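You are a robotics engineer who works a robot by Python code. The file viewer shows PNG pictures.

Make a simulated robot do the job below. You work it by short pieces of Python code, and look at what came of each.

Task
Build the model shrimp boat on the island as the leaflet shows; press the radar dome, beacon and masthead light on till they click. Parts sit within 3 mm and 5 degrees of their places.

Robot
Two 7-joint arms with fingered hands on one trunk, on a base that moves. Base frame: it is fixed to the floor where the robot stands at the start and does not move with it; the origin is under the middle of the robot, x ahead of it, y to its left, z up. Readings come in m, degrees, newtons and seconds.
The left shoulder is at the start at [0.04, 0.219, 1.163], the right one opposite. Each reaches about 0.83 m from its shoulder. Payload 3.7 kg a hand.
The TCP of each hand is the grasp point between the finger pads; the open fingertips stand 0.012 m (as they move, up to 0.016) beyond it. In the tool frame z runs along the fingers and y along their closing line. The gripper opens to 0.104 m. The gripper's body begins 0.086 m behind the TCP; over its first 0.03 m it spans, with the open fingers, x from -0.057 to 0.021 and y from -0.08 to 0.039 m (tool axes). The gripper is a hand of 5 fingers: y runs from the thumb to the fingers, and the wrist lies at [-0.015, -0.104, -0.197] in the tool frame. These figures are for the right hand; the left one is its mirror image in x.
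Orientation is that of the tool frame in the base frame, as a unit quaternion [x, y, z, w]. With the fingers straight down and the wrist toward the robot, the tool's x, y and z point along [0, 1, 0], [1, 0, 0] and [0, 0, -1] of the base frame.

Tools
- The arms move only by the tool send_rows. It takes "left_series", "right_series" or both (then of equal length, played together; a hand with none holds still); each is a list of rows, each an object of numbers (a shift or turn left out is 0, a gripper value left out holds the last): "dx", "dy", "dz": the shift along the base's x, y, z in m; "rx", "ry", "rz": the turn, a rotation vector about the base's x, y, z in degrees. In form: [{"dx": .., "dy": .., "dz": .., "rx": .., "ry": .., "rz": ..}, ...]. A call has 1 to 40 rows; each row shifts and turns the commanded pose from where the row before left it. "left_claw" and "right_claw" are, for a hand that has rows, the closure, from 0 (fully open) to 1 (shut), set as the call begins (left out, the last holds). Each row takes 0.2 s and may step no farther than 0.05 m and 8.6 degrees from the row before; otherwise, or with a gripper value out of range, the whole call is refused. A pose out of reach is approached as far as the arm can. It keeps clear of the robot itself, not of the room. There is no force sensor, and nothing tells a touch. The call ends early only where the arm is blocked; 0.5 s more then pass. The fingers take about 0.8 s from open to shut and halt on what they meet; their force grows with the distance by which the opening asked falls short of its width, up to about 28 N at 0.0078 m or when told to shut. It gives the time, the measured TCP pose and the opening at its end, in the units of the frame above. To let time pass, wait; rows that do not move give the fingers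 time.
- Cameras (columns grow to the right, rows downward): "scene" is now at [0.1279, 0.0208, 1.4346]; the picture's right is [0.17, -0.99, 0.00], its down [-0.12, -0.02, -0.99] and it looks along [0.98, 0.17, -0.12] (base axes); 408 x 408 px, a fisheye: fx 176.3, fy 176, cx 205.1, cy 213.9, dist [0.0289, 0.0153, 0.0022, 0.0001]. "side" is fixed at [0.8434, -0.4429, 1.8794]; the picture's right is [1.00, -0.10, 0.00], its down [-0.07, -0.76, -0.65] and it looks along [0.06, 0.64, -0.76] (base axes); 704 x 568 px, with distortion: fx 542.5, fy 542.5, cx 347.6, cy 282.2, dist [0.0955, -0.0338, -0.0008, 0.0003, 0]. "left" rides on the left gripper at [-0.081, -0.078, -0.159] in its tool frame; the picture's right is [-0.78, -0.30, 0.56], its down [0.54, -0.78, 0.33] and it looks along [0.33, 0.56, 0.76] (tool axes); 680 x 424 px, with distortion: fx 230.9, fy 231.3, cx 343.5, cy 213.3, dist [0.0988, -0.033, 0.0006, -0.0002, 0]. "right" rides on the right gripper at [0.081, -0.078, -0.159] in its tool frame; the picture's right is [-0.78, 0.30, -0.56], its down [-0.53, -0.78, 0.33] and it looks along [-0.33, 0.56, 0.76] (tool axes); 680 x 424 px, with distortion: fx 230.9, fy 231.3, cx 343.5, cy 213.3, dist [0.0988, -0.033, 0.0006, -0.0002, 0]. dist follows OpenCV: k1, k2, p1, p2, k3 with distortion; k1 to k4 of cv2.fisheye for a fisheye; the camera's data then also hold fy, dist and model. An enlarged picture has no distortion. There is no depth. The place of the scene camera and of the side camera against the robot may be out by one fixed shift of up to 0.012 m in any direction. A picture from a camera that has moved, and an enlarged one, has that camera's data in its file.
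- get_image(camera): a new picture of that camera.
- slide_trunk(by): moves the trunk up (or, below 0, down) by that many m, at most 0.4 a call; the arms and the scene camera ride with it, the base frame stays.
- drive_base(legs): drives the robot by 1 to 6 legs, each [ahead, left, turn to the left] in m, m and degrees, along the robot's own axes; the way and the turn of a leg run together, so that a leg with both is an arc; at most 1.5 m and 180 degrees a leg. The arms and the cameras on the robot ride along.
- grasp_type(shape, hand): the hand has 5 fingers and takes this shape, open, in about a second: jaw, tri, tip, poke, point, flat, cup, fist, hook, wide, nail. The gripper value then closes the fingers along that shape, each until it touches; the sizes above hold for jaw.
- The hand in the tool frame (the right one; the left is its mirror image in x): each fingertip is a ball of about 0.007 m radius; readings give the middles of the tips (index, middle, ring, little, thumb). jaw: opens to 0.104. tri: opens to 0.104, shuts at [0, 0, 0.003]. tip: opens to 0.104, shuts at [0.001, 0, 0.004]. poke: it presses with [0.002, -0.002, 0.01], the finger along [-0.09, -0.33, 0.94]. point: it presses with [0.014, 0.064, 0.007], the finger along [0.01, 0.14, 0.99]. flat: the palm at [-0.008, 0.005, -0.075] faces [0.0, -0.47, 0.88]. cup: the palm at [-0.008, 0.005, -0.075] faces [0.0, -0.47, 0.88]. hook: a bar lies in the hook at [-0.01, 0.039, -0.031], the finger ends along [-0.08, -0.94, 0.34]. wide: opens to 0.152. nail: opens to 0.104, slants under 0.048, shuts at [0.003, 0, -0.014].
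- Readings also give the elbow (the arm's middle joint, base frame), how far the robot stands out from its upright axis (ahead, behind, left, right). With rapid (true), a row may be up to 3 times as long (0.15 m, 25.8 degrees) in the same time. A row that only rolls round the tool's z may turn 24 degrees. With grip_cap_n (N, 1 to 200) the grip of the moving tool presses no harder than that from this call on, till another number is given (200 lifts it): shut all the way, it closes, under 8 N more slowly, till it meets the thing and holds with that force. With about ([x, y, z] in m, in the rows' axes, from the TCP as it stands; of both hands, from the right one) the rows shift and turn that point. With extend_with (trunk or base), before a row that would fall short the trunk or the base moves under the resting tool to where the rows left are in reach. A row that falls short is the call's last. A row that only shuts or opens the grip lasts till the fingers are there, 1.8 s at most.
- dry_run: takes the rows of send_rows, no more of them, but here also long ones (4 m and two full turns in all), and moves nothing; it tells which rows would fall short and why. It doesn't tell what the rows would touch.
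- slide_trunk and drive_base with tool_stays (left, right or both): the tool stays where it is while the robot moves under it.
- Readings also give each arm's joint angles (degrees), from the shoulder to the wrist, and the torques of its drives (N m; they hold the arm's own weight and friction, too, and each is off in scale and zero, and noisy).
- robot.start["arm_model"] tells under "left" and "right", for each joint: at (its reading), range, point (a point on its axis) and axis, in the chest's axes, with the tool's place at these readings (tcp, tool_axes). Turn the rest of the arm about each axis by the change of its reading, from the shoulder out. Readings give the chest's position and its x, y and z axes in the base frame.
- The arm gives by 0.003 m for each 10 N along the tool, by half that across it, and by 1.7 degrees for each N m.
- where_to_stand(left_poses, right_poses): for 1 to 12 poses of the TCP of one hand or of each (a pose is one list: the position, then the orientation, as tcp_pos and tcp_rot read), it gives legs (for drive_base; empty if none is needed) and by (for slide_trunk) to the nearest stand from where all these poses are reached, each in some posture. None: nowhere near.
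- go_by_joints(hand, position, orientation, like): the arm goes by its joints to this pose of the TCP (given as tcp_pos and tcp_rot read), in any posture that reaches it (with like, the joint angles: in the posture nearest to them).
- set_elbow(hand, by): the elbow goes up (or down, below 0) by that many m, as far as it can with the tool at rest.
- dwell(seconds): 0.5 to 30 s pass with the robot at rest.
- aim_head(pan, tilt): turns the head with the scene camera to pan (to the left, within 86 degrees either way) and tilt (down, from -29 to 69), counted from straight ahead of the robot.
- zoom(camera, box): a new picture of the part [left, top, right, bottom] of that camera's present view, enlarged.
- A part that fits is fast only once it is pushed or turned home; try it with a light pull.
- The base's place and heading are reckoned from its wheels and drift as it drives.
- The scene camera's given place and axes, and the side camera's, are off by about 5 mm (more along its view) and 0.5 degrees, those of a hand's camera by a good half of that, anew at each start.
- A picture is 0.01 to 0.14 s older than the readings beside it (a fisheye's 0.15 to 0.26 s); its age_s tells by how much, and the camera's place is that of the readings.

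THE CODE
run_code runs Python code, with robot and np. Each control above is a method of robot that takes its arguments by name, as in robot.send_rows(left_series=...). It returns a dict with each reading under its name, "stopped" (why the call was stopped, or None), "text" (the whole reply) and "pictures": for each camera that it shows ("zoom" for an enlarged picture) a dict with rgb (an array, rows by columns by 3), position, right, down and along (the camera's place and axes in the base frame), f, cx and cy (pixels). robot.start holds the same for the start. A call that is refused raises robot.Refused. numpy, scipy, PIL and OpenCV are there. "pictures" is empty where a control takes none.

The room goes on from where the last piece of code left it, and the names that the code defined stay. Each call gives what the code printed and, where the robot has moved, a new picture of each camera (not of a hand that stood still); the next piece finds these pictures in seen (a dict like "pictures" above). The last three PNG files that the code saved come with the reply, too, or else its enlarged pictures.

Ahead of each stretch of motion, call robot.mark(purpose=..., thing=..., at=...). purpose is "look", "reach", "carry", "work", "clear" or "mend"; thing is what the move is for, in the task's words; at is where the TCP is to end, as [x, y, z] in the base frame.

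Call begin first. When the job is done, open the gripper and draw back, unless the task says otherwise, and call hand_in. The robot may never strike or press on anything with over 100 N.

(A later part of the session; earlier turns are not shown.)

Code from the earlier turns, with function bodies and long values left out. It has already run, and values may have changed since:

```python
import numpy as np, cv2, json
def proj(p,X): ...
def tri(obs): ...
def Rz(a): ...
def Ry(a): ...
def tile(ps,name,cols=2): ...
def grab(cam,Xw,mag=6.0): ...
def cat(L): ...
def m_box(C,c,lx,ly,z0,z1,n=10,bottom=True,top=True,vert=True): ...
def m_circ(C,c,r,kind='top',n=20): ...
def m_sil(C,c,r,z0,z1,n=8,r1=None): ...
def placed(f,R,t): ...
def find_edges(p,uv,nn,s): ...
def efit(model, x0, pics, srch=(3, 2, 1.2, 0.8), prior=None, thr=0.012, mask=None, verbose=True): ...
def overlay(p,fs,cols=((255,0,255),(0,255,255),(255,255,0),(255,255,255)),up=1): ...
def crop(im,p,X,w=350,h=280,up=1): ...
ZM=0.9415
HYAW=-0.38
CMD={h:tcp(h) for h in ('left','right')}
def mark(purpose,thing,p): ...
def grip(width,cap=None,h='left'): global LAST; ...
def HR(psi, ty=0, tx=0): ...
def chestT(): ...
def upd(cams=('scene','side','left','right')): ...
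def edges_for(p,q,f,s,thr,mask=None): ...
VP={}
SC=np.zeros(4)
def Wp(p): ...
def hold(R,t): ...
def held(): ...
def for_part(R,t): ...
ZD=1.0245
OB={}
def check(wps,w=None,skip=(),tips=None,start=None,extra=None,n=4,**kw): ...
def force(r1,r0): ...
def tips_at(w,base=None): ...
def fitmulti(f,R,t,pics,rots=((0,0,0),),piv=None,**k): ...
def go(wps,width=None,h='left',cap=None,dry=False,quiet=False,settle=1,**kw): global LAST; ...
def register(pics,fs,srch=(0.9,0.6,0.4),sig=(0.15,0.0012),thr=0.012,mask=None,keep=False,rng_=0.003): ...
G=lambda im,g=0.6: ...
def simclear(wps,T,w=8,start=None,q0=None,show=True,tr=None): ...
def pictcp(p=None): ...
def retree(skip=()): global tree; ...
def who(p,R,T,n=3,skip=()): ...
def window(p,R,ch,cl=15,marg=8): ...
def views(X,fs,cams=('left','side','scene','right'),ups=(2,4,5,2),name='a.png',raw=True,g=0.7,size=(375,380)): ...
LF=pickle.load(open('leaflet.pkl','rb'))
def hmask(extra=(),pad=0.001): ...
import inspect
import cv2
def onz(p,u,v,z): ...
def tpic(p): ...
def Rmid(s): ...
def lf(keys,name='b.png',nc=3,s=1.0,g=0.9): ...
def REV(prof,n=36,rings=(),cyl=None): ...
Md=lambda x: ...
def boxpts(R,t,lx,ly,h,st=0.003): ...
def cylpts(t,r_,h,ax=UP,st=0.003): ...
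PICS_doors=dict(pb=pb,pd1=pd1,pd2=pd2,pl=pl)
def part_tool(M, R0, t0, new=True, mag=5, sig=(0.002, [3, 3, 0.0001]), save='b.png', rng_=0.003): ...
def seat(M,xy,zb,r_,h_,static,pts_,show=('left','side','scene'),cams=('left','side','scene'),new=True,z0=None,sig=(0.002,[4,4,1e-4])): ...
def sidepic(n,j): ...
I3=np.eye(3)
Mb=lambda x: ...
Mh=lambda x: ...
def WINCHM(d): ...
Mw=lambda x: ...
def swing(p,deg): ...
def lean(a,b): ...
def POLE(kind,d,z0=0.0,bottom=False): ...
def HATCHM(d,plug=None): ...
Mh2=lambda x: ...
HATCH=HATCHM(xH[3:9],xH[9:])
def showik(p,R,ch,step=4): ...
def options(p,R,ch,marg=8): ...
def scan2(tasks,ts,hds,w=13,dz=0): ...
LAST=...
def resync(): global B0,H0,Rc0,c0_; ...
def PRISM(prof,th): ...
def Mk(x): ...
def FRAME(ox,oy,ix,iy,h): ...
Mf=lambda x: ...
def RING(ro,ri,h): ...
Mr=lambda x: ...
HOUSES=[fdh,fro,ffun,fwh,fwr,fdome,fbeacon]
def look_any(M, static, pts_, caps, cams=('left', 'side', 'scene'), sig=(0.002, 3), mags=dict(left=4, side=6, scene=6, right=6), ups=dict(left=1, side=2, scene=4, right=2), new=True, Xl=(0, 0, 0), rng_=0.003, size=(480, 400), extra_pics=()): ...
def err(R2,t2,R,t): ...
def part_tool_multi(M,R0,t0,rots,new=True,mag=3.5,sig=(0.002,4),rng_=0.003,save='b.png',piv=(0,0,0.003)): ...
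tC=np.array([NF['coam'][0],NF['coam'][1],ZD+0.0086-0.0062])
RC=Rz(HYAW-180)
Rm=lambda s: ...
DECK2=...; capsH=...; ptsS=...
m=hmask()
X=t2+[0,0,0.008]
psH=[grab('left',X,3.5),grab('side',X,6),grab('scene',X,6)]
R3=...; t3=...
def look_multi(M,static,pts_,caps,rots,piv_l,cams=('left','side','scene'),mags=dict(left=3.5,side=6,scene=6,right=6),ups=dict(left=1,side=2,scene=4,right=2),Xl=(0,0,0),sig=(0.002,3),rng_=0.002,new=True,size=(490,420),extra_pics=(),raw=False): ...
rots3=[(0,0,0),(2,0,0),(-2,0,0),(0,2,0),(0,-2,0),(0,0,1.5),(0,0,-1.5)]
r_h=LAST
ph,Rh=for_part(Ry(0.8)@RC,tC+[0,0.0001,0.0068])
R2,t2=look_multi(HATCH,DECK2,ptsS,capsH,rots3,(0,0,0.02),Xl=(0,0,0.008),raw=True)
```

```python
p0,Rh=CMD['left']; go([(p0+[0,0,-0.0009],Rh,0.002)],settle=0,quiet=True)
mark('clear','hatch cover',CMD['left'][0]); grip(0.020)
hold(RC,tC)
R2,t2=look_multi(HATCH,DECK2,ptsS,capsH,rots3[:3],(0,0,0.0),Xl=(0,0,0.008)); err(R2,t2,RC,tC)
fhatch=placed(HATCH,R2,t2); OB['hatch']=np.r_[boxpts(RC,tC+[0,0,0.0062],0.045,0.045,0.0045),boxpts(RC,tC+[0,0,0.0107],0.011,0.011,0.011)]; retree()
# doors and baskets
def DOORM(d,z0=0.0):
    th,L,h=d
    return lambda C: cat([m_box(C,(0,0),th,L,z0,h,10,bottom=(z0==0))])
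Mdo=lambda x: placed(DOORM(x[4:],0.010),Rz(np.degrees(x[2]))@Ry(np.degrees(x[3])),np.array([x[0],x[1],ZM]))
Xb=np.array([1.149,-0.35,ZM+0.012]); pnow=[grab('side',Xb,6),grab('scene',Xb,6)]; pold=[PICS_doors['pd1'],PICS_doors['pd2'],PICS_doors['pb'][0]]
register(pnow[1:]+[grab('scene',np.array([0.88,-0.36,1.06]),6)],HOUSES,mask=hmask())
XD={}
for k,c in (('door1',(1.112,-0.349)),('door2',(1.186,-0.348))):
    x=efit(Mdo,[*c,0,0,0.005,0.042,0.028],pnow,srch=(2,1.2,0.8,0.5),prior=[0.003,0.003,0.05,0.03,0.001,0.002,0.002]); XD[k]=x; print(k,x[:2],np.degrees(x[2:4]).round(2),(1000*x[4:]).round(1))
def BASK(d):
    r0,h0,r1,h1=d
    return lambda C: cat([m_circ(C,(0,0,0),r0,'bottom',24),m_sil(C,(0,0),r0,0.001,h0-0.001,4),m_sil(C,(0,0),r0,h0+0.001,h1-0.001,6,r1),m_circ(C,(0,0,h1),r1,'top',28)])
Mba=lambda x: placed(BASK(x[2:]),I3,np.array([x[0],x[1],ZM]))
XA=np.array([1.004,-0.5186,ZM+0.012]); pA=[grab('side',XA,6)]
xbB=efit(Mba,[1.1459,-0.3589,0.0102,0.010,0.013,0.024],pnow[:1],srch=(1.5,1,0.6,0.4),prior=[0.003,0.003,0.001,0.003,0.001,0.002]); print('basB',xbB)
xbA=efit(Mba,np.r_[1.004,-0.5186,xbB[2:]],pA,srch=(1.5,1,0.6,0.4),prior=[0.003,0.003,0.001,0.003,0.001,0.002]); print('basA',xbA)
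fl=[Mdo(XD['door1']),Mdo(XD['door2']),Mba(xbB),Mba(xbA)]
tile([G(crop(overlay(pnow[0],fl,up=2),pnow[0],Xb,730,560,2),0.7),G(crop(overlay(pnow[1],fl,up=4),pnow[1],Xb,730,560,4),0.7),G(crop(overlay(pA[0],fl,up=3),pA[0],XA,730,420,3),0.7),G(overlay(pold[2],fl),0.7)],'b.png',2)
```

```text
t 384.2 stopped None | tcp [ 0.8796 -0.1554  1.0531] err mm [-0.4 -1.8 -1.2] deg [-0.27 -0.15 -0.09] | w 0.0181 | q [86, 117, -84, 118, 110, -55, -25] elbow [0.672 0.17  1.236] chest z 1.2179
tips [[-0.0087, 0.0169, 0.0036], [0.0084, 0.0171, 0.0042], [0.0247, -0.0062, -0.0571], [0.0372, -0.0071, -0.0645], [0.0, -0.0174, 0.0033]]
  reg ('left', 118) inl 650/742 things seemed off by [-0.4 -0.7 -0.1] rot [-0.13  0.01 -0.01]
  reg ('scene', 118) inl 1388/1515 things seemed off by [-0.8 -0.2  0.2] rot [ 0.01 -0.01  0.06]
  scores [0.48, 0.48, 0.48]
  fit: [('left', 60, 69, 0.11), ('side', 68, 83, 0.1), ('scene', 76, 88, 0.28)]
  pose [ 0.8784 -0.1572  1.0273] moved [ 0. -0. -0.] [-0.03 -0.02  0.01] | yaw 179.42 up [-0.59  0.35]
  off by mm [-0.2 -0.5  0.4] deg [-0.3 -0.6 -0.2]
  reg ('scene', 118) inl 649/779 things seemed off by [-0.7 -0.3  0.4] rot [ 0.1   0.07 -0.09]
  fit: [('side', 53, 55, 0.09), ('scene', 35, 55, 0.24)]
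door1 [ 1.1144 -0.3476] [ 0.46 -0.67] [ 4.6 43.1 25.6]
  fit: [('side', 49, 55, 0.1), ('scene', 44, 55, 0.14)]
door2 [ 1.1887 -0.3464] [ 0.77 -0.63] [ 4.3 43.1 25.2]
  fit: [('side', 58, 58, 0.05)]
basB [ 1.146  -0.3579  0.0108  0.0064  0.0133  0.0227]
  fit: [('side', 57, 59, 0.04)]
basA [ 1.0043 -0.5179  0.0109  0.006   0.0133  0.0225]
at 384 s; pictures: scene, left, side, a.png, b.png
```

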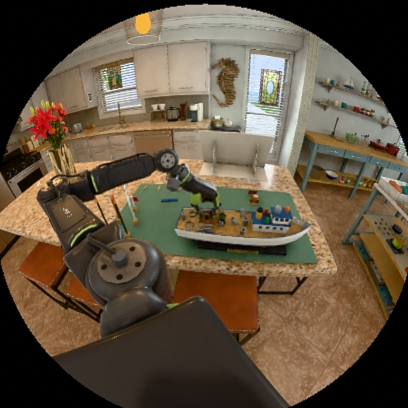

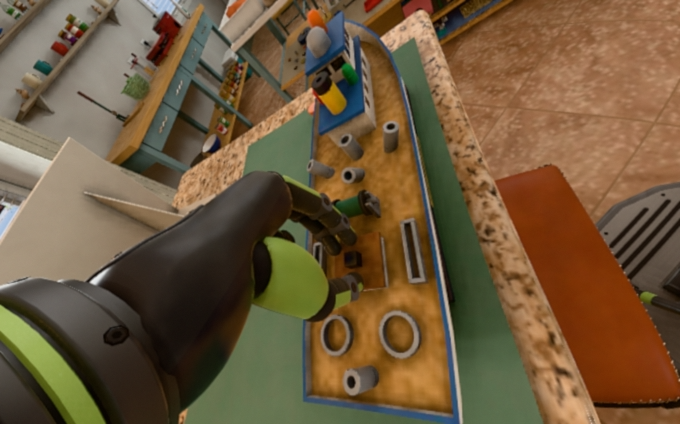

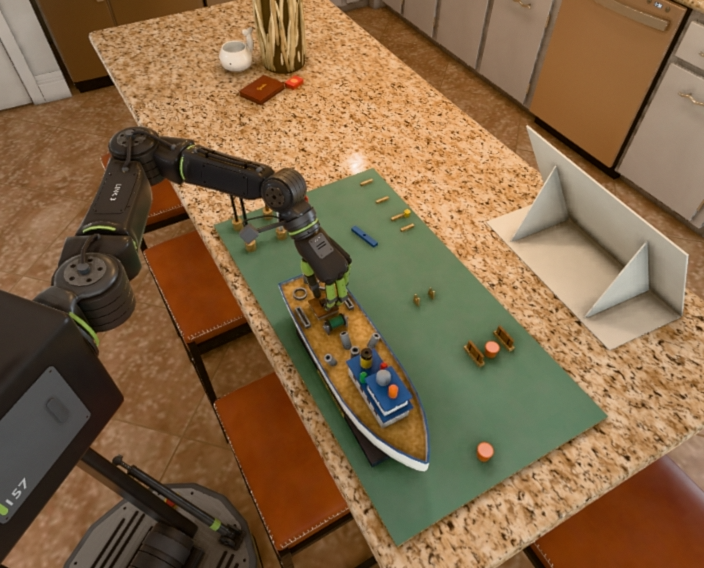

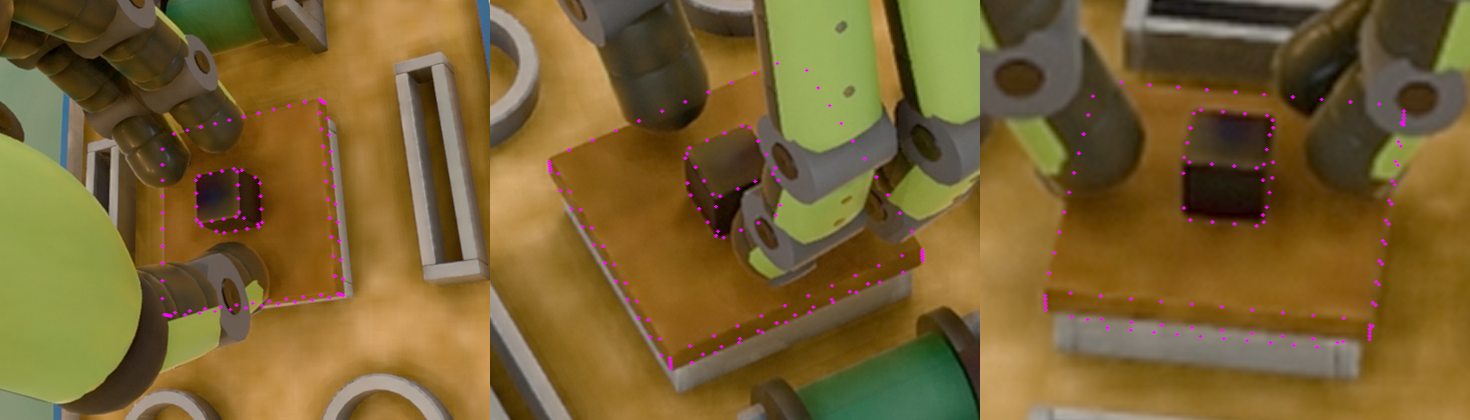

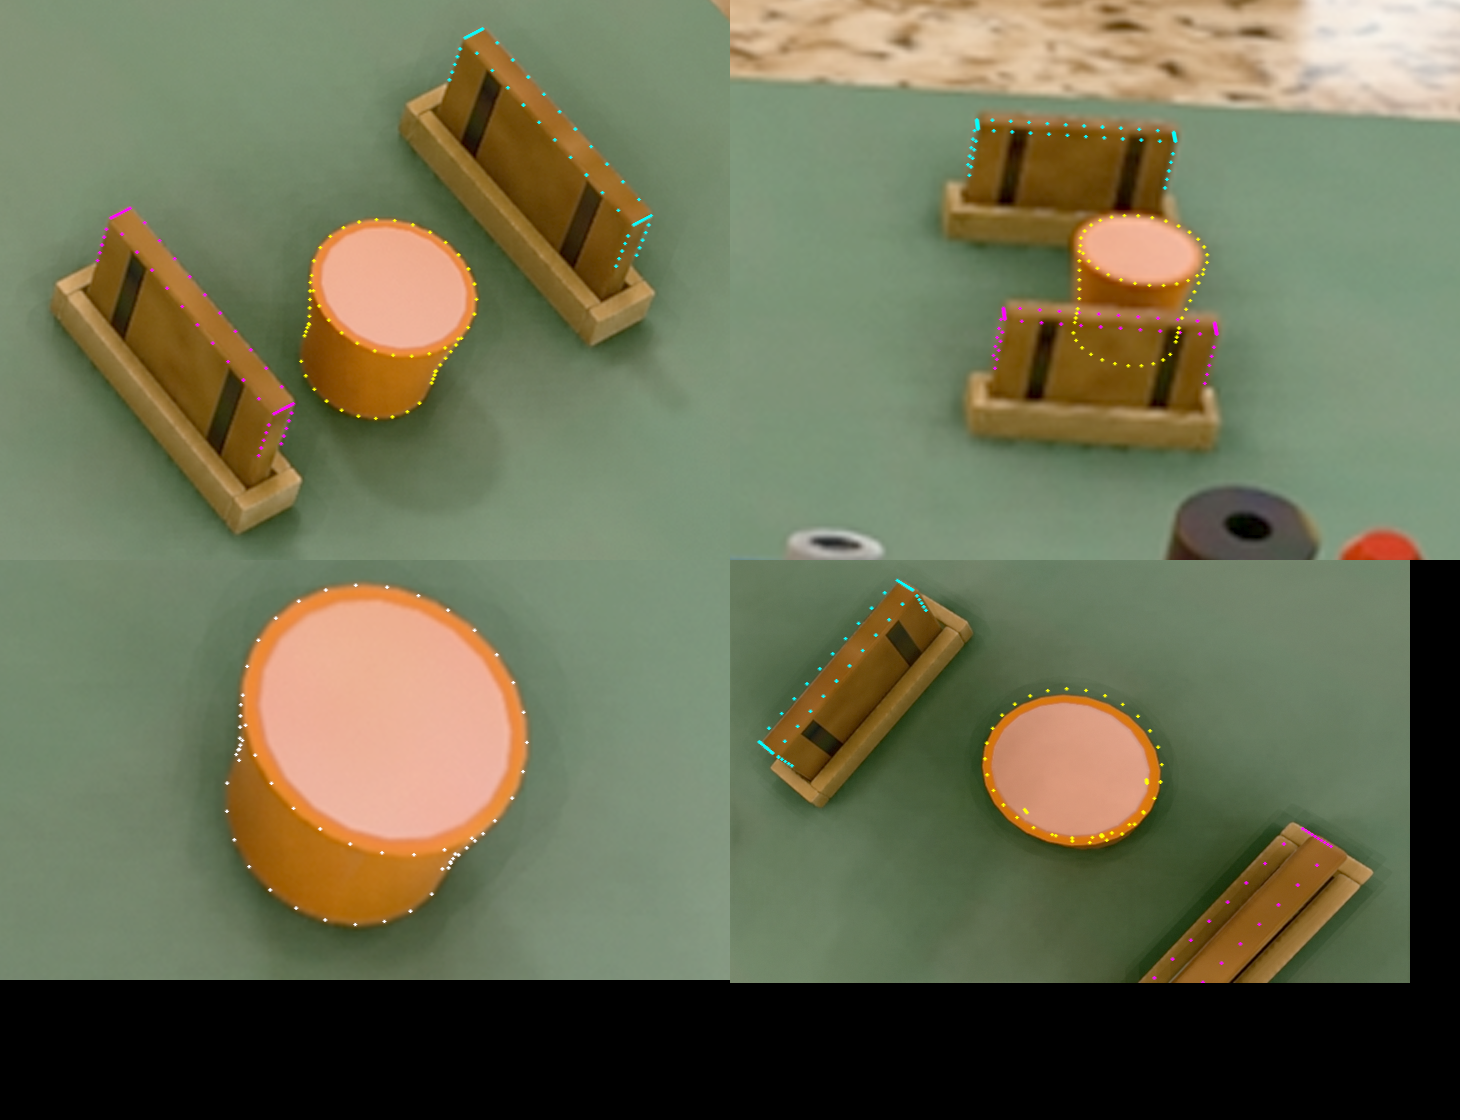

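```python
import inspect,time
print(list(LF.keys()))
upd()
tile([grab('side',np.array([1.15,-0.35,0.95]),5)['rgb'],grab('side',np.array([0.88,-0.15,1.03]),4)['rgb']],'a.png',2)
```

```text
[('scene', 0, 0), ('right', 0, 0), ('scene', 0, 1), ('right', 0, 1), ('scene', 0, 2), ('right', 0, 2), ('scene', 0, 3), ('right', 0, 3), ('scene', 0, 4), ('right', 0, 4), ('scene', 1, 0), ('right', 1, 0), ('scene', 1, 1), ('right', 1, 1), ('scene', 1, 2), ('right', 1, 2), ('scene', 1, 3), ('right', 1, 3), ('scene', 1, 4), ('right', 1, 4), ('scene', 2, 0), ('right', 2, 0), ('scene', 2, 1), ('right', 2, 1), ('scene', 2, 2), ('right', 2, 2), ('scene', 2, 3), ('right', 2, 3), ('scene', 2, 4), ('right', 2, 4)]
at 384 s; pictures: a.png
```

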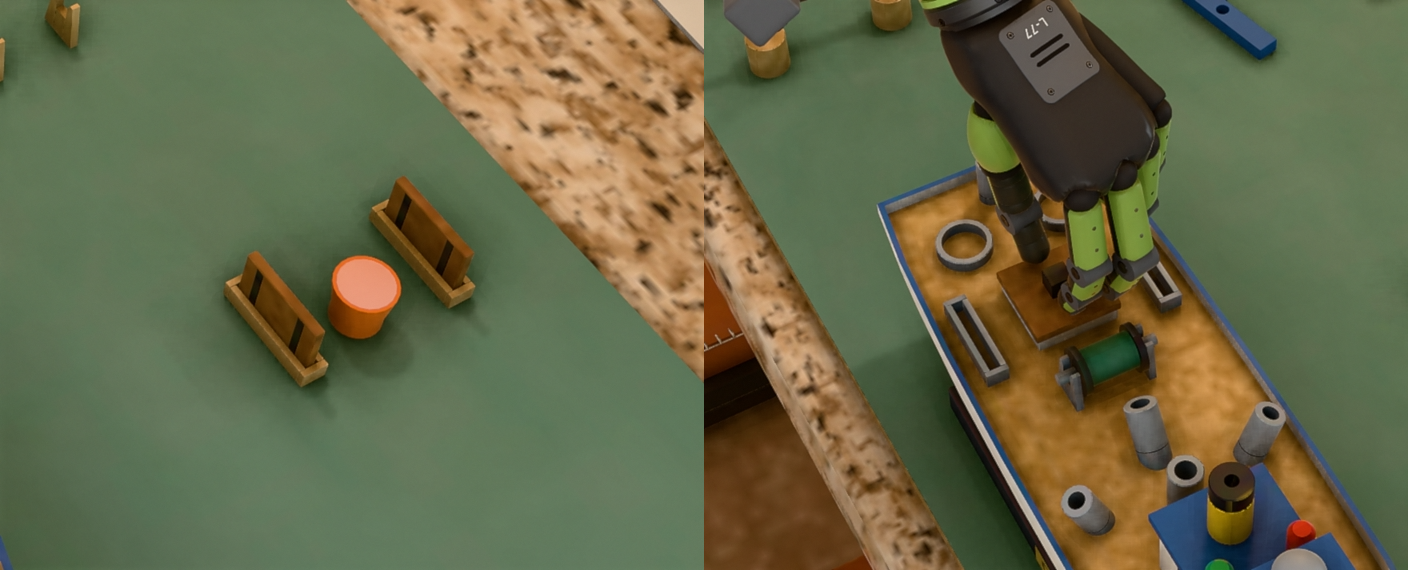

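```python
lf([(1,3),(1,4),(2,0),(2,1),(2,2),(2,3)],s=0.72)
print({k:np.array(v).shape for k,v in LF.items()})
```

```text
{('scene', 0, 0): (625, 613, 3), ('right', 0, 0): (625, 613, 3), ('scene', 0, 1): (625, 613, 3), ('right', 0, 1): (625, 613, 3), ('scene', 0, 2): (625, 613, 3), ('right', 0, 2): (625, 613, 3), ('scene', 0, 3): (625, 613, 3), ('right', 0, 3): (625, 613, 3), ('scene', 0, 4): (625, 613, 3), ('right', 0, 4): (625, 613, 3), ('scene', 1, 0): (625, 613, 3), ('right', 1, 0): (625, 613, 3), ('scene', 1, 1): (625, 613, 3), ('right', 1, 1): (625, 613, 3), ('scene', 1, 2): (625, 613, 3), ('right', 1, 2): (625, 613, 3), ('scene', 1, 3): (625, 613, 3), ('right', 1, 3): (625, 613, 3), ('scene', 1, 4): (625, 613, 3), ('right', 1, 4): (625, 613, 3), ('scene', 2, 0): (625, 613, 3), ('right', 2, 0): (625, 613, 3), ('scene', 2, 1): (625, 613, 3), ('right', 2, 1): (625, 613, 3), ('scene', 2, 2): (625, 613, 3), ('right', 2, 2): (625, 613, 3), ('scene', 2, 3): (625, 613, 3), ('right', 2, 3): (625, 613, 3), ('scene', 2, 4): (625, 613, 3), ('right', 2, 4): (625, 613, 3)}
at 384 s; pictures: b.png
```

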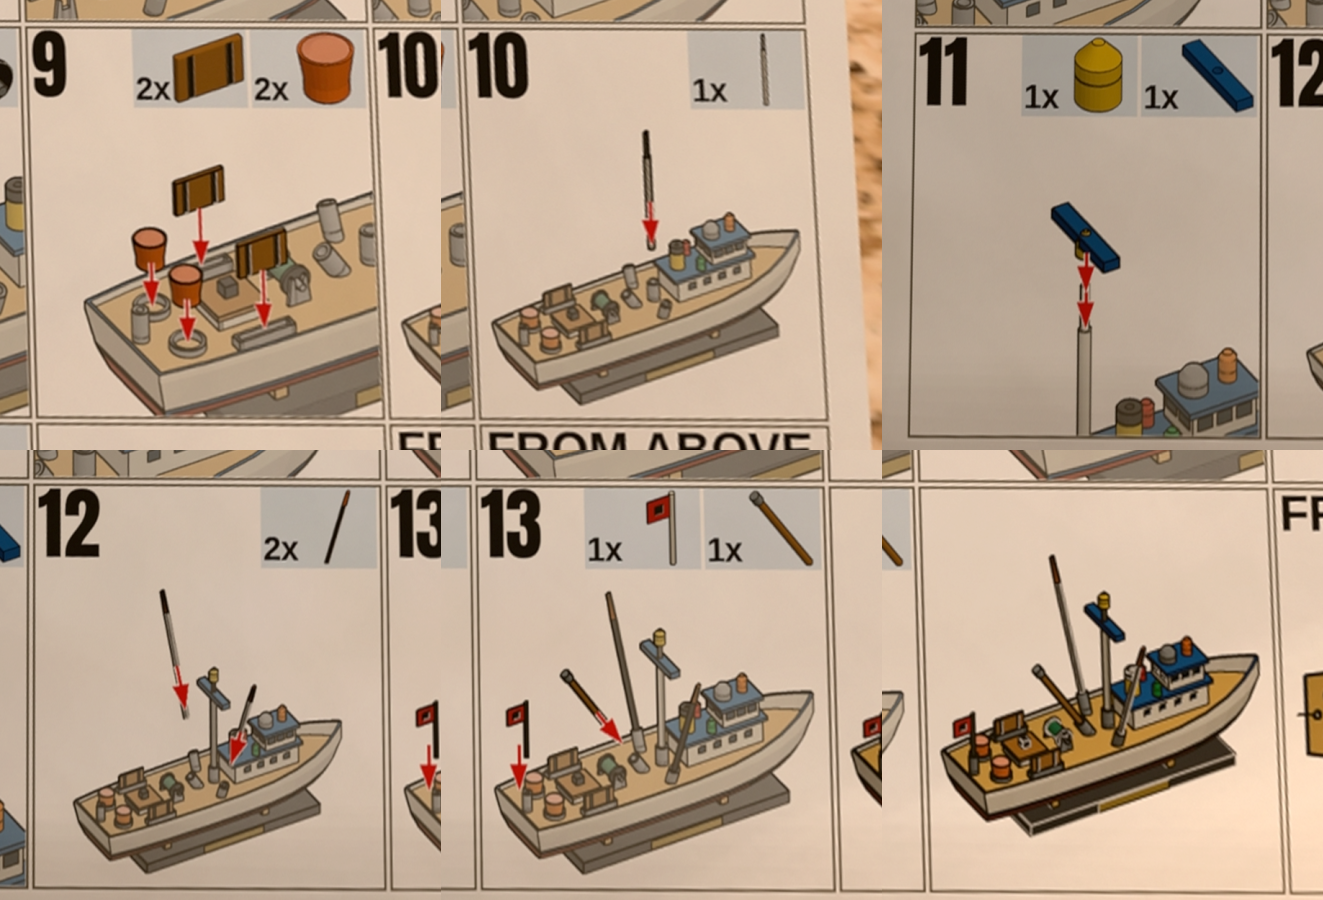

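```python
print(CMD['left'][0], LAST['left_opening'] if 'left_opening' in LAST else [k for k in LAST if 'open' in k]); TT=np.array(LAST['left_fingertips']); print(TT.round(4))
d1=XD['door1']; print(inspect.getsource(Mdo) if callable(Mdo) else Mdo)
for w_ in (0.009,0.011,0.013):
  for dt in (0,0.004,0.007):
    T=tips_at(w_,TT); R=HR(0.5); p=np.array([d1[0]-0.0016,d1[1]+dt,ZM+0.020+0.0035])
    p2=np.array([0.9249-0.0016,-0.161+dt,ZD+0.020+0.0035])
    print(w_,dt,who(p,R,T,3,skip=('door1',)),who(p2,HR(HYAW),T,4))
ch=chestT()
for psi in (0,):
  for tx in (0,5,-5):
    print(tx,[(round(x[0]),round(x[1]),round(x[2])) for x in window(np.array([d1[0],d1[1],ZM+0.0235]),HR(psi,0,tx),ch)][::3],[(round(x[0]),round(x[1]),round(x[2])) for x in window(np.array([0.9249,-0.161,ZD+0.0235]),HR(psi,0,tx),ch)][::3])
```

```text
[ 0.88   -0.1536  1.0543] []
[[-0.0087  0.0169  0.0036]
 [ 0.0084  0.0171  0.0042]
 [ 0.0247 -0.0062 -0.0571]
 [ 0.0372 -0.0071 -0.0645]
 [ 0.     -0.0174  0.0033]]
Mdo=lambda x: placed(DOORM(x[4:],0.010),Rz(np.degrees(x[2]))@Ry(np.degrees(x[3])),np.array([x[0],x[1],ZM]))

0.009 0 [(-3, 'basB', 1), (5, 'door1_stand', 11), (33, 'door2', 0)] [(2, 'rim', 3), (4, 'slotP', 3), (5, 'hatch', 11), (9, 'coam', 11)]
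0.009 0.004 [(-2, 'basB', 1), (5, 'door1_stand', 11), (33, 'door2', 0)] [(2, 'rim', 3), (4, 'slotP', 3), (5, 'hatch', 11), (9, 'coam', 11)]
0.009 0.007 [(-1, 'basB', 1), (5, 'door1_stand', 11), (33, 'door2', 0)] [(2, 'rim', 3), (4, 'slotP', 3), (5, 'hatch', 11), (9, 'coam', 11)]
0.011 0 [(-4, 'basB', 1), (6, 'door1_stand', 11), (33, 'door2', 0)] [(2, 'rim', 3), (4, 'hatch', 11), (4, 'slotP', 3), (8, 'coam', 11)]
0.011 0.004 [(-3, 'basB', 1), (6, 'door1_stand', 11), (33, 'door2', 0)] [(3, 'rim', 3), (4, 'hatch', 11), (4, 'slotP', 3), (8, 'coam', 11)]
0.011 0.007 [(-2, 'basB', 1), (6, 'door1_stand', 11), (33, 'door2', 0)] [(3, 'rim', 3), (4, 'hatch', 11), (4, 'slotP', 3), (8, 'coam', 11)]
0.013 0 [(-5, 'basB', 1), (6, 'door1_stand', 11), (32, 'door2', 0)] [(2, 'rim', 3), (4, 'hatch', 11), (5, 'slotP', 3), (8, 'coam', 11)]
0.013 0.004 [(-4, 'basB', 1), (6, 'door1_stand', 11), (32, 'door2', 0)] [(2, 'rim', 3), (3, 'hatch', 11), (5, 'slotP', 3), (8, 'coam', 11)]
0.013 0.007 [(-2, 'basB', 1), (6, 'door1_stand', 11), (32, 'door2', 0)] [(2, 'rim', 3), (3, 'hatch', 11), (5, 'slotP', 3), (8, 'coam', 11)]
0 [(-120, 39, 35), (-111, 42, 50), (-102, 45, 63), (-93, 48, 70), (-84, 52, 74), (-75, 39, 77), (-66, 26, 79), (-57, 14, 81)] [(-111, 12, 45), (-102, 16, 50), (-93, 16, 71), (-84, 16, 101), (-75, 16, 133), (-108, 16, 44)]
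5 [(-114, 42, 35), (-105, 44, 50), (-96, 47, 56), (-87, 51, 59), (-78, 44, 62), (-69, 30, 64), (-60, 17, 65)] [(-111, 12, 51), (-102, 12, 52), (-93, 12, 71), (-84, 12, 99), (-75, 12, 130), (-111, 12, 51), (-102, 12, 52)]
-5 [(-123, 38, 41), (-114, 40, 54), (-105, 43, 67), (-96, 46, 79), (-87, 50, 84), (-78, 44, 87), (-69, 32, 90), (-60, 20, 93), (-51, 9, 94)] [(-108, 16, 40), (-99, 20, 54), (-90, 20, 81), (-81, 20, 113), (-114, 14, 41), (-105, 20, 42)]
at 384 s; pictures: none, as the robot has not moved
```

```python
retree(skip=('hatch',))
p0,R0=CMD['left']; Rg=HR(0.4); ph=np.array([d1[0]-0.0016,d1[1]+0.007,ZM+0.027+0.022])
wps=[(p0+[0,0,0.028],R0,0.015),(np.array([0.93,-0.17,1.105]),HR(-58)),(np.array([1.07,-0.29,1.07]),HR(-12)),(ph+[0,0,0.03],Rg),(ph,Rg,0.02)]
T=tips_at(0.010,TT)
simclear(wps,tips_at(0.02,TT)); check(wps,tips=tips_at(0.02,TT),w=None); go(wps,dry=True,w=8)
```

```text
16 rows (hand,caps,forearm,table,joint): [(13, 11, 89, 197, 25), (23, 11, 93, 207, 26), (31, 1, 97, 220, 26), (38, 1, 99, 234, 28), (51, 1, 97, 242, 30), (54, 11, 89, 241, 33), (53, 11, 79, 235, 35), (59, 11, 69, 229, 39), (72, 11, 70, 224, 43), (88, 11, 82, 218, 41), (95, 1, 105, 209, 39), (70, 1, 117, 192, 38), (48, 3, 106, 170, 39), (30, 3, 96, 150, 40), (18, 11, 88, 136, 42), (14, 1, 85, 132, 42)]
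  end q [76, 57, -74, 66, 48, -72, 65] elbow [ 0.838 -0.086  1.188] wrist [ 1.007 -0.326  1.187]
  clearances mm (pose/39,capsule): [('hatch', 4, 0, 3), ('coam', 13, 0, 11), ('basB', 14, 38, 1), ('door1', 14, 38, 11)]
16 every row is in reach
at 384 s; pictures: scene, side
```

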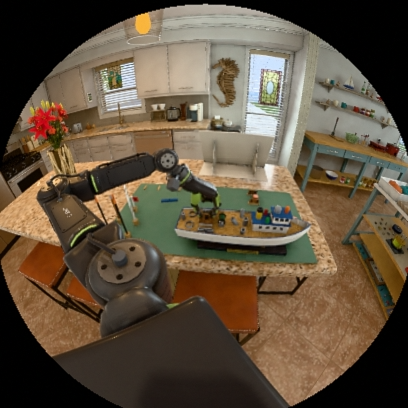

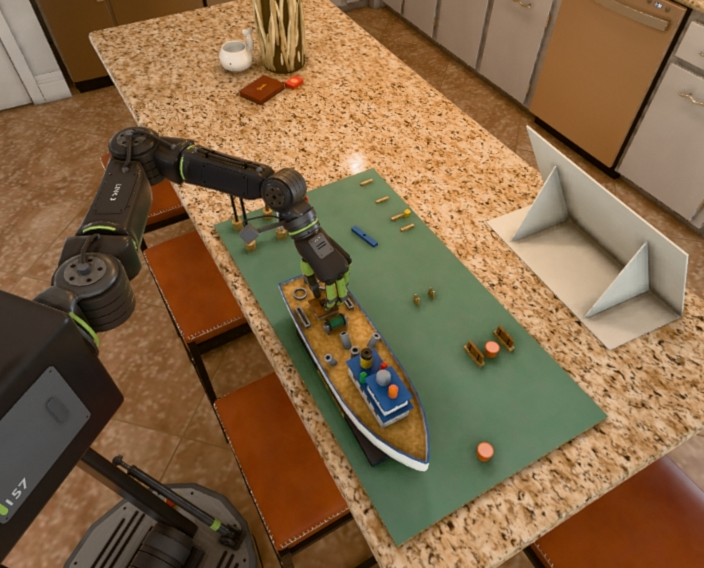

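```python
mark('clear','hatch cover',wps[0][0]); go(wps[:1],settle=0,ease=False,w=8)
mark('reach','trawl door',ph); go(wps[1:],width=0.010,w=8)
retree()
pc,Rc_=CMD['left']; Rd=Rz(np.degrees(d1[2]))@Ry(np.degrees(d1[3])); td=np.array([d1[0],d1[1],ZM])
upd(); pc,Rc_=pictcp(); print('hand-cmd',(1000*(pc-CMD['left'][0])).round(1))
ps=views(td+[0.01,0,0.015],[Mdo(XD['door1']),Mdo(XD['door2']),placed(BASK((0.0108,0.006,0.0133,0.0226)),np.eye(3),np.array([xbB[0],xbB[1],ZM]))],cams=('left','side','scene'),ups=(1,3,5),size=(490,420))
```

```text
t 385.0 stopped None | tcp [ 0.8777 -0.155   1.0809] err mm [-2.3 -1.4 -1.4] deg [-0.26 -0.14  0.16] | w 0.0182 | q [86, 117, -79, 118, 111, -60, -23] elbow [0.673 0.168 1.238] chest z 1.218
t 389.0 stopped None | tcp [ 1.1111 -0.3422  0.989 ] err mm [-1.7 -1.6 -1.5] deg [ 0.44  0.22 -0.17] | w 0.0117 | q [76, 56, -74, 65, 49, -72, 63] elbow [ 0.84  -0.092  1.182] chest z 1.2124
hand-cmd [-1.  -0.6 -2. ]
at 389 s; pictures: scene, left, side, a.png
```

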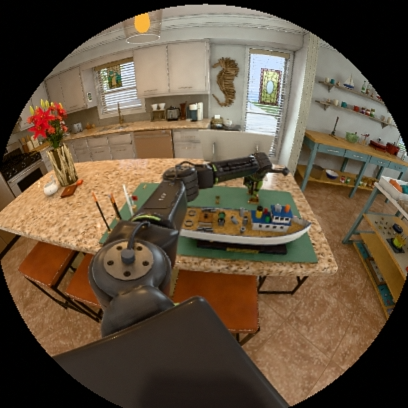

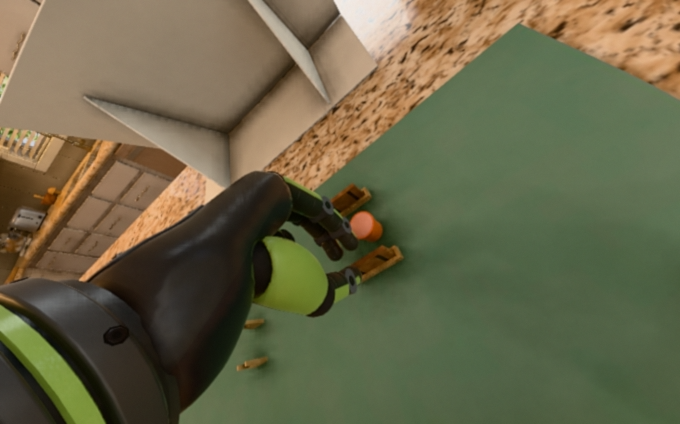

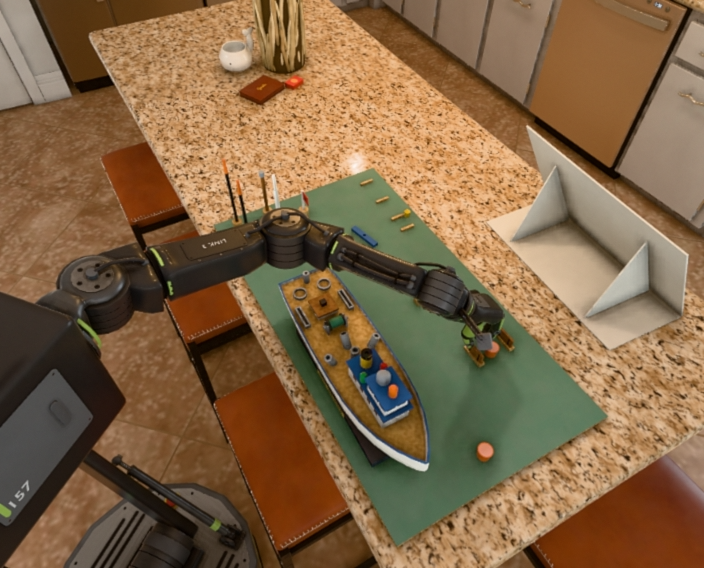

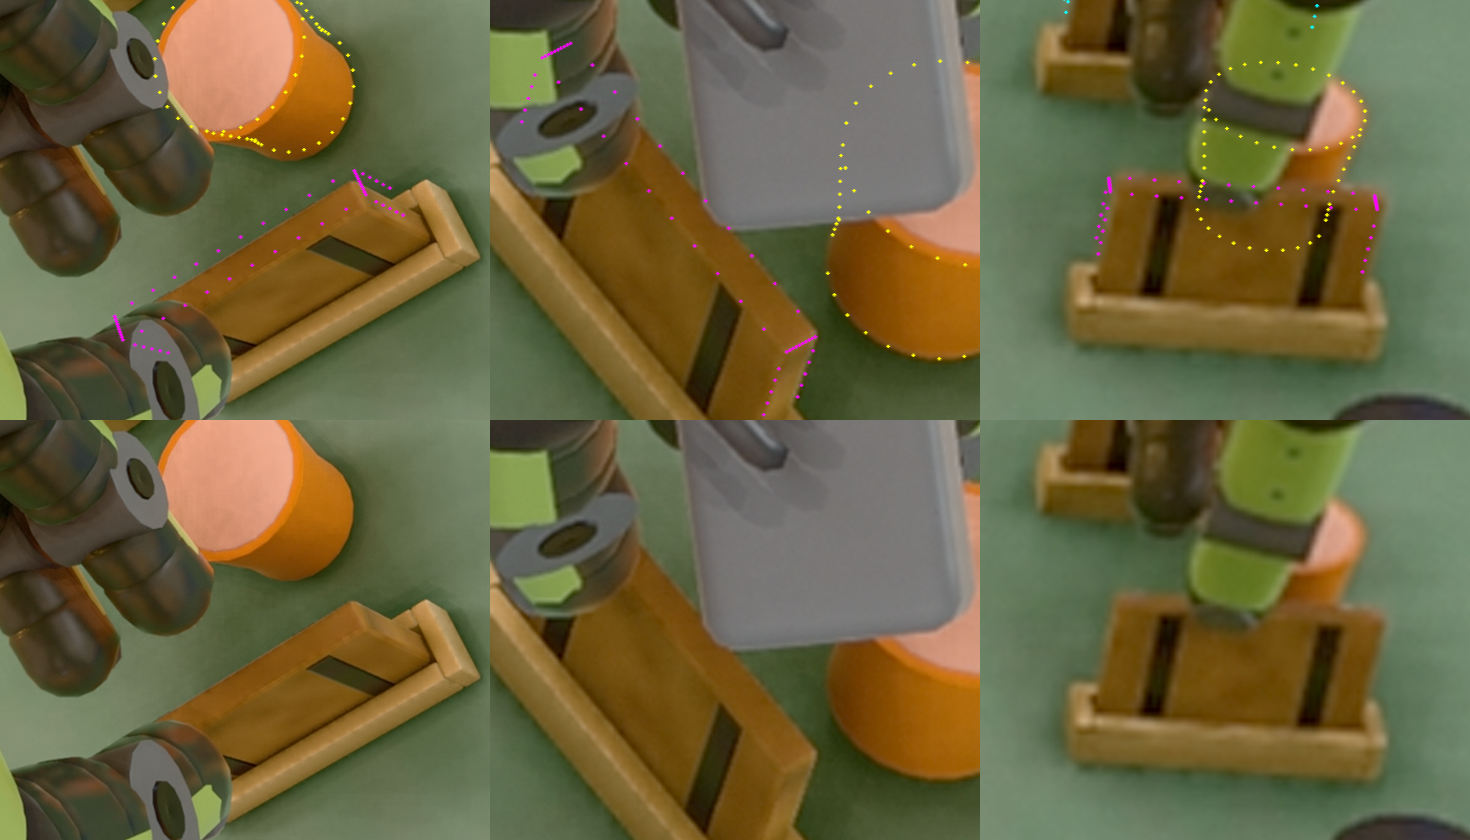

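```python
td=np.array([d1[0],d1[1],ZM]); pl=grab('left',td+[0.012,0,0.012],4.5); m=hmask()
BM=BASK((0.0108,0.006,0.0133,0.0226))
register([pl,grab('left',np.array([1.1887,-0.352,0.955]),6)],[Mdo(XD['door1']),Mdo(XD['door2']),placed(BM,np.eye(3),np.array([xbB[0],xbB[1],ZM]))],mask=m,rng_=0.003)
pside=grab('side',td+[0,0,0.012],6); psc=grab('scene',td+[0,0,0.012],6)
register([psc,grab('scene',np.array([0.925,-0.2,1.03]),6)],DECK2+[Mdo(XD['door1'])],mask=m)
def Mds(x): 
    a=Mdo(x[:7]); b=placed(FRAME(x[10],x[11],x[10]-0.006,x[11]-0.006,x[12]),Rz(np.degrees(x[9])),np.array([x[7],x[8],ZM]))
    return lambda C: cat([a(C),b(C)])
x0=np.r_[d1,d1[0],d1[1],d1[2],0.0116,0.05,0.008]
mcam=hmask(extra=[])
x=efit(Mds,x0,[pl,pside,psc],srch=(1.5,1.0,0.6,0.4),mask=m,prior=[0.002,0.002,0.03,0.05,0.001,0.001,0.002,0.002,0.002,0.03,0.001,0.001,0.001]); print(x.round(4))
tile([G(crop(overlay(p,[Mds(x)],up=u),p,td+[0,0,0.012],490,420,u),0.7) for p,u in ((pl,1),(pside,3),(psc,5))],'a.png',3)
pc,Rc_=pictcp(); print('hand',pc,'hand-cmd',(1000*(pc-CMD['left'][0])).round(1)); Tt=np.array(LAST['left_fingertips'])*(1+SC[0]); print('tips rel door',[(1000*(pc+Rc_@P-[x[0],x[1],ZM])).round(1).tolist() for P in Tt[[0,1,4]]])
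```

```text
reg ('left', 120) inl 111/142 things seemed off by [-1.5  0.6  0.3] rot [ 0.02 -0.03 -0.05]
  reg ('scene', 120) inl 914/1052 things seemed off by [-1.  -0.1  0.3] rot [-0.04 -0.   -0.06]
  fit: [('left', 67, 77, 0.09), ('side', 42, 73, 0.28), ('scene', 102, 142, 0.53)]
[ 1.1135 -0.348   0.009   0.0393  0.0041  0.0427  0.0247  1.1144 -0.3473  0.0184  0.0106  0.0505  0.0075]
hand [ 1.1132 -0.3418  0.9882] hand-cmd [ 0.4 -1.2 -2.3]
tips rel door [[11.4, -3.0, 42.8], [11.9, 14.1, 43.5], [-13.4, 6.0, 43.5]]
at 389 s; pictures: a.png
```

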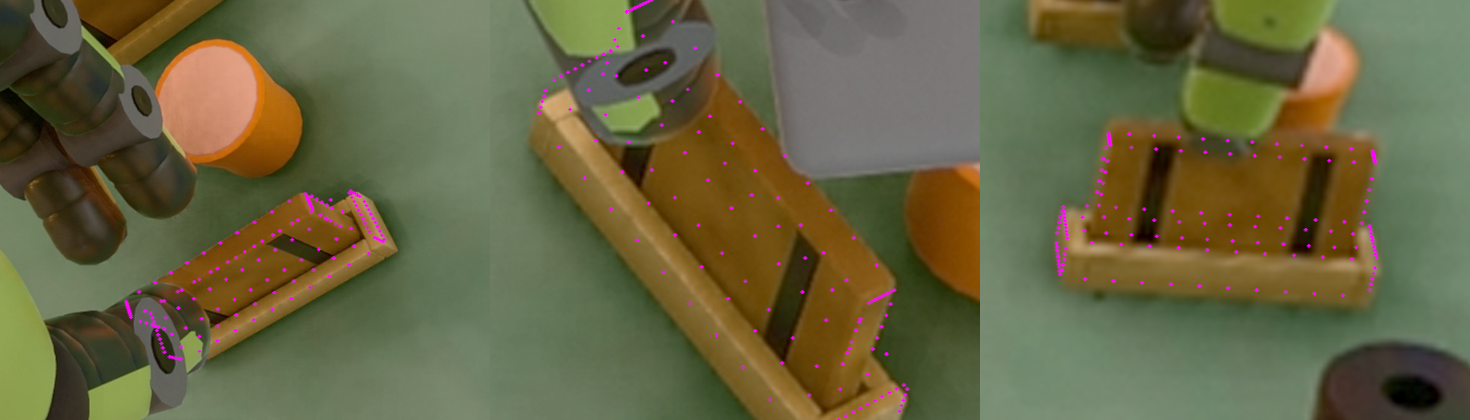

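```python
VP.pop(pl['vid'],None); VP.pop(psc['vid'],None)
register([grab('scene',np.array([0.925,-0.2,1.03]),6),grab('scene',np.array([0.9,-0.1,1.03]),6)],DECK2,mask=m)
def score(f,ps_,m):
    s=[]
    for p in ps_:
        E=edges_for(p,Wp(p),f,0.5,0.012,m); s.append(0 if E is None or not len(E[0]) else int((np.abs(((np.atleast_2d(proj(Wp(p),E[0]))-E[1])*E[2]).sum(1))*E[3]<0.3).sum()))
    return s
res_=[]
for n0,h0 in ((1.1125,0.0275),(1.111,0.029),(1.112,0.0285),(1.1135,0.027)):
    x0=np.r_[n0,-0.3476,0.008,0,0.0045,0.0431,h0,n0,-0.3476,0.008,0.0116,0.05,0.0086]
    x=efit(Mds,x0,[pl,pside,psc],srch=(1.2,0.8,0.5,0.4),mask=m,prior=[0.002,0.002,0.03,0.03,0.0005,0.001,0.002,0.002,0.002,0.03,0.0005,0.001,0.001],verbose=False); s=score(Mds(x),[pl,pside,psc],m); print(x.round(4),s); res_.append((sum(s),x))
x=max(res_,key=lambda a:a[0])[1]
tile([G(crop(overlay(p,[Mds(x)],up=u),p,td+[0,0,0.012],490,420,u),0.7) for p,u in ((pl,1),(pside,3),(psc,5))],'a.png',3)
pc,Rc_=pictcp(); print('hand',pc,'hand-cmd',(1000*(pc-CMD['left'][0])).round(1)); print('tips rel door',[(1000*(pc+Rc_@P-[x[0],x[1],ZM])).round(1).tolist() for P in Tt[[0,1,4]]])
```

```text
reg ('scene', 120) inl 1051/1194 things seemed off by [-0.8 -0.1  0.1] rot [ 0.01 -0.    0.03]
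[ 1.1111 -0.3478  0.0242  0.0323  0.004   0.0428  0.0272  1.1119 -0.3478  0.0121  0.0112  0.0509  0.0092] [70, 42, 49]
[ 1.1114 -0.3474  0.0224 -0.0172  0.0046  0.0428  0.0288  1.1112 -0.3478  0.0071  0.0118  0.0508  0.0085] [91, 32, 51]
[ 1.1111 -0.3479  0.0243  0.0341  0.004   0.0428  0.0272  1.1117 -0.3479 -0.0132  0.0117  0.0508  0.0075] [78, 41, 65]
[ 1.1111 -0.3478  0.024   0.0324  0.004   0.0428  0.0272  1.1136 -0.348  -0.0017  0.0116  0.0506  0.0065] [63, 62, 64]
hand [ 1.1117 -0.3412  0.9885] hand-cmd [-1.  -0.6 -2. ]
tips rel door [[12.3, -2.5, 43.1], [12.8, 14.6, 43.8], [-12.5, 6.5, 43.8]]
at 389 s; pictures: a.png
```

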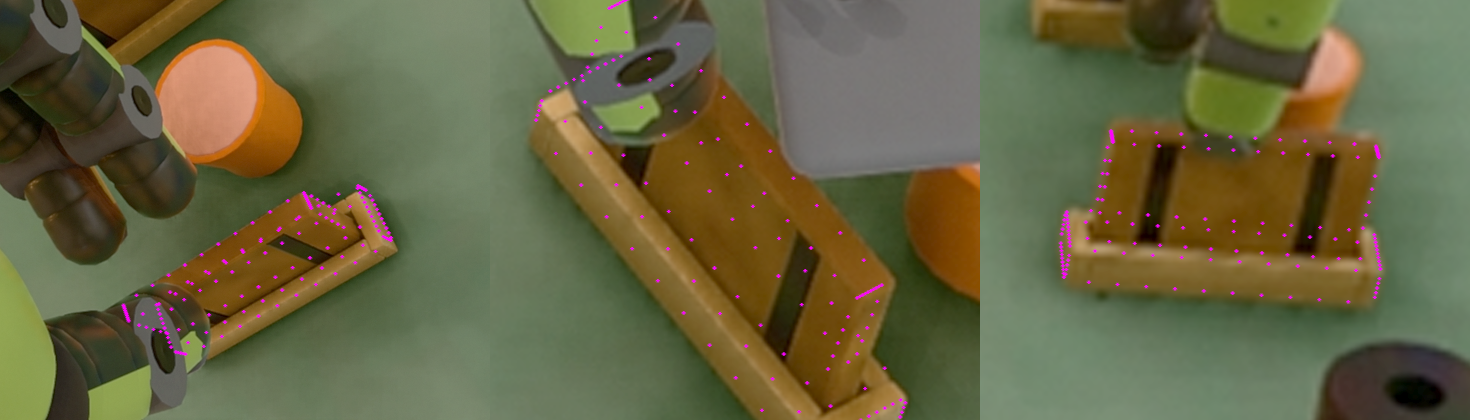

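```python
def cropxy(p,X,w,h,up):
    uv=proj(Wp(p),X); u0=int(uv[0]-w/up/2); v0=int(uv[1]-h/up/2); H_,W_=p['rgb'].shape[:2]; u0=int(np.clip(u0,0,W_-w/up)); v0=int(np.clip(v0,0,H_-h/up))
    im=cv2.resize(p['rgb'][v0:v0+h//up,u0:u0+w//up].astype(np.uint8),None,fx=up,fy=up,interpolation=cv2.INTER_CUBIC); return G(im,0.7),(u0,v0,up)
Xe=np.array([1.112,-0.362,ZM+0.015])
pl6=grab('left',Xe,6)
A=[cropxy(p,Xe,480,600,u) for p,u in ((pl6,2),(pside,5),(psc,8))]
ims=[]
for im,o in A:
    im=np.ascontiguousarray(im)
    for k in range(0,600,100):
        cv2.line(im,(0,k),(8,k),(255,255,255),1); cv2.line(im,(k,0),(k,8),(255,255,255),1)
    ims.append(im)
tile(ims,'a.png',3); print([o for im,o in A],[im.shape for im,o in A]); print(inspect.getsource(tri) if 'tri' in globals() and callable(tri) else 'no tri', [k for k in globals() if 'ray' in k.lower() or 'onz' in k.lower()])
```

```text
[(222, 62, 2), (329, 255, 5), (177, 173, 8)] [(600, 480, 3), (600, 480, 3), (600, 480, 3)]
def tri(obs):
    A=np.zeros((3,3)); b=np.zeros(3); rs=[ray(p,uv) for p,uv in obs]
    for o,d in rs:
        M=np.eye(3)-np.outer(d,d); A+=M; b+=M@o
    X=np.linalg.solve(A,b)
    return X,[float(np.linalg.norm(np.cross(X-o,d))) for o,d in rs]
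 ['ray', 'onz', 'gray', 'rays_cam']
at 389 s; pictures: a.png
```

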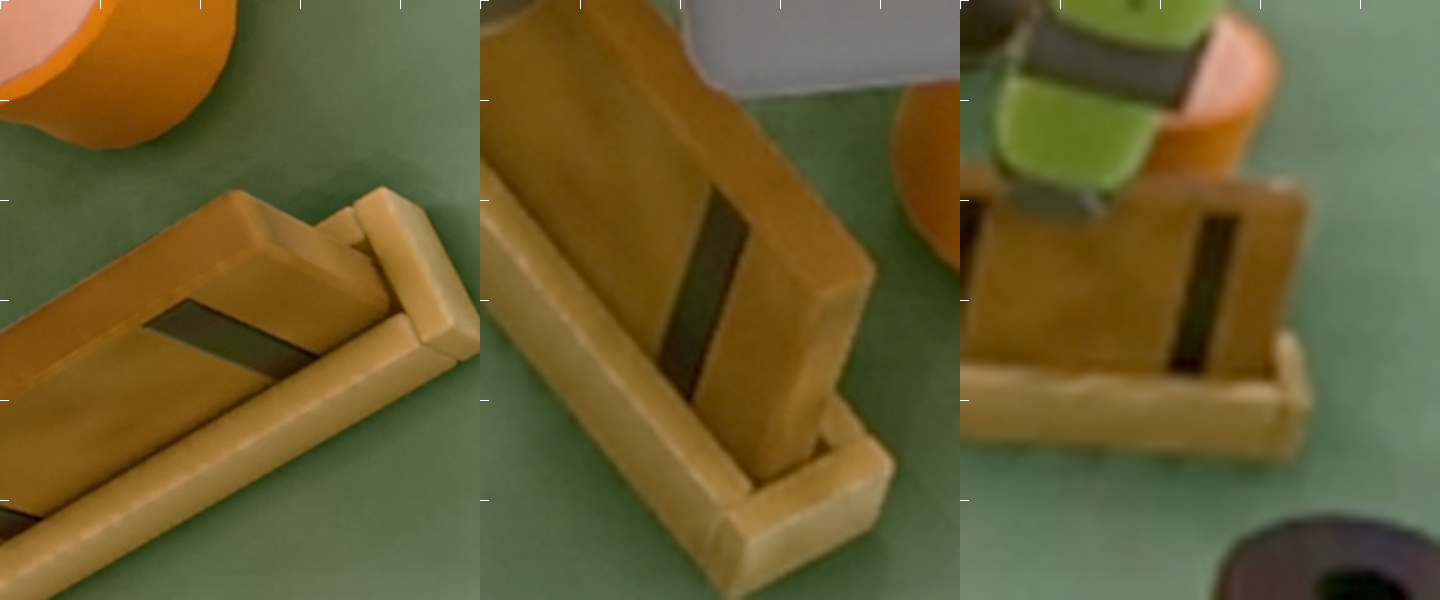

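```python
def px(o,u,v,k): return ((u-480*k+0.5)/o[2]-0.5+o[0],(v+0.5)/o[2]-0.5+o[1])
P3=[pl6,pside,psc]
def T3(name,pts):
    X,e=tri([(Wp(P3[k]),px(A[k][1],u,v,k)) for k,(u,v) in enumerate(pts) if u is not None]); print(name,X[:2].round(4),'h %.1f'%(1000*(X[2]-ZM)),(1000*np.array(e)).round(1)); return X
N=(None,None)
T3('door far top',[(235,187),(879,266),(1309,184)]); T3('door near top',[(263,236),(823,296),(1308,209)])
T3('stripe top outer',[(190,299),(749,229),(1240,215)]); T3('stripe top inner',[(143,325),(714,185),(1204,214)])
T3('stand far top',[(385,184),(897,462),(1298,333)]); T3('stand near top',[(450,318),(752,545),(1311,400)]); T3('stand near bottom',[(482,350),(733,600),(1297,462)])
print('side only')
for nm,(u,v) in dict(sb=(733,600)).items(): print(onz(Wp(pside),px(A[1][1],u,v,1),ZM))
print(onz(Wp(psc),px(A[2][1],1297,462,2),ZM),onz(Wp(pl6),px(A[0][1],482,350,0),ZM))
```

```text
Traceback (most recent call last):
  File "code281", line 6, in <module>
    T3('door far top',[(235,187),(879,266),(1309,184)]); T3('door near top',[(263,236),(823,296),(1308,209)])
    ~~^^^^^^^^^^^^^^^^^^^^^^^^^^^^^^^^^^^^^^^^^^^^^^^^^
  File "code281", line 4, in T3
    X,e=tri([(Wp(P3[k]),px(A[k][1],u,v,k)) for k,(u,v) in enumerate(pts) if u is not None]); print(name,X[:2].round(4),'h %.1f'%(1000*(X[2]-ZM)),(1000*np.array(e)).round(1)); return X
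        ~~~^^^^^^^^^^^^^^^^^^^^^^^^^^^^^^^^^^^^^^^^^^^^^^^^^^^^^^^^^^^^^^^^^^^^^^^^^^^^^^^^
  File "code3", line 30, in tri
    A=np.zeros((3,3)); b=np.zeros(3); rs=[ray(p,uv) for p,uv in obs]
                                          ~~~^^^^^^
TypeError: ray() missing 1 required positional argument: 'v'
at 389 s; pictures: none, as the robot has not moved
```

```python
def tri(obs):
    A_=np.zeros((3,3)); b=np.zeros(3); rs=[]
    for p,(u,v) in obs:
        d=np.array(p['along'])+(u-p['cx'])/p['f']*np.array(p['right'])+(v-p['cy'])/p['f']*np.array(p['down']); d/=np.linalg.norm(d); rs.append((np.array(p['position']),d))
    for o,d in rs:
        M=np.eye(3)-np.outer(d,d); A_+=M; b+=M@o
    X=np.linalg.solve(A_,b)
    return X,[float(np.linalg.norm(np.cross(X-o,d))) for o,d in rs]
T3('door far top',[(235,187),(879,266),(1309,184)]); T3('door near top',[(263,236),(823,296),(1308,209)])
T3('stripe top outer',[(190,299),(749,229),(1240,215)]); T3('stripe top inner',[(143,325),(714,185),(1204,214)])
T3('stand far top',[(385,184),(897,462),(1298,333)]); T3('stand near top',[(450,318),(752,545),(1311,400)]); T3('stand near bottom',[(482,350),(733,600),(1297,462)])
print('side+scene only'); T3('door far top',[N,(879,266),(1309,184)]); T3('door near top',[N,(823,296),(1308,209)]); T3('stand near bottom',[N,(733,600),(1297,462)])
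```

```text
door far top [ 1.1144 -0.3698] h 29.1 [0.8 0.8 0.2]
door near top [ 1.1105 -0.3696] h 28.4 [0.6 0.6 0.5]
stripe top outer [ 1.1097 -0.3629] h 27.6 [0.7 0.7 0.5]
stripe top inner [ 1.1097 -0.3592] h 27.6 [0.7 0.7 0.3]
stand far top [ 1.1182 -0.3735] h 7.6 [0.8 0.7 0.4]
stand near top [ 1.1067 -0.3736] h 7.3 [0.6 0.7 0.4]
stand near bottom [ 1.1063 -0.3733] h -0.1 [1.1 1.1 0. ]
side+scene only
door far top [ 1.1154 -0.37  ] h 28.4 [0.1 0.1]
door near top [ 1.1113 -0.3697] h 27.9 [0.3 0.3]
stand near bottom [ 1.1076 -0.3737] h -1.1 [0.1 0.1]
at 389 s; pictures: none, as the robot has not moved
```

```python
DD=(0.0044,0.0432,0.0285)
pg=CMD['left'][0]+[0,0.0022,-0.021]; Rg=HR(1.0)
mark('reach','trawl door',pg); go([(pg,Rg,0.012)]); grip(0.0,cap=4)
upd(); td=np.array([1.1122,-0.348,ZM])
ps=views(td+[0,0,0.015],[placed(DOORM(DD,0.008),Rz(0.5),td),placed(BM,np.eye(3),np.array([xbB[0],xbB[1],ZM]))],cams=('left','side','scene'),ups=(1,3,5),size=(490,420))
```

```text
t 390.0 stopped None | tcp [ 1.1125 -0.3397  0.966 ] err mm [-0.3 -1.3 -3.5] deg [ 0.38 -0.26  0.06] | w 0.0117 | q [74, 56, -74, 64, 47, -71, 65] elbow [ 0.837 -0.092  1.175] chest z 1.2124
t 391.3 stopped None | tcp [ 1.1123 -0.3397  0.9661] err mm [-0.5 -1.2 -3.4] deg [ 0.38 -0.26  0.06] | w 0.002 | q [74, 56, -74, 64, 47, -71, 65] elbow [ 0.837 -0.092  1.175] chest z 1.2124
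tips [[-0.0086, 0.0083, 0.0042], [0.0091, 0.0089, 0.0035], [0.0258, -0.0073, -0.0591], [0.0361, -0.008, -0.0657], [0.0002, -0.0095, 0.0038]]
at 391 s; pictures: scene, left, side, a.png
```

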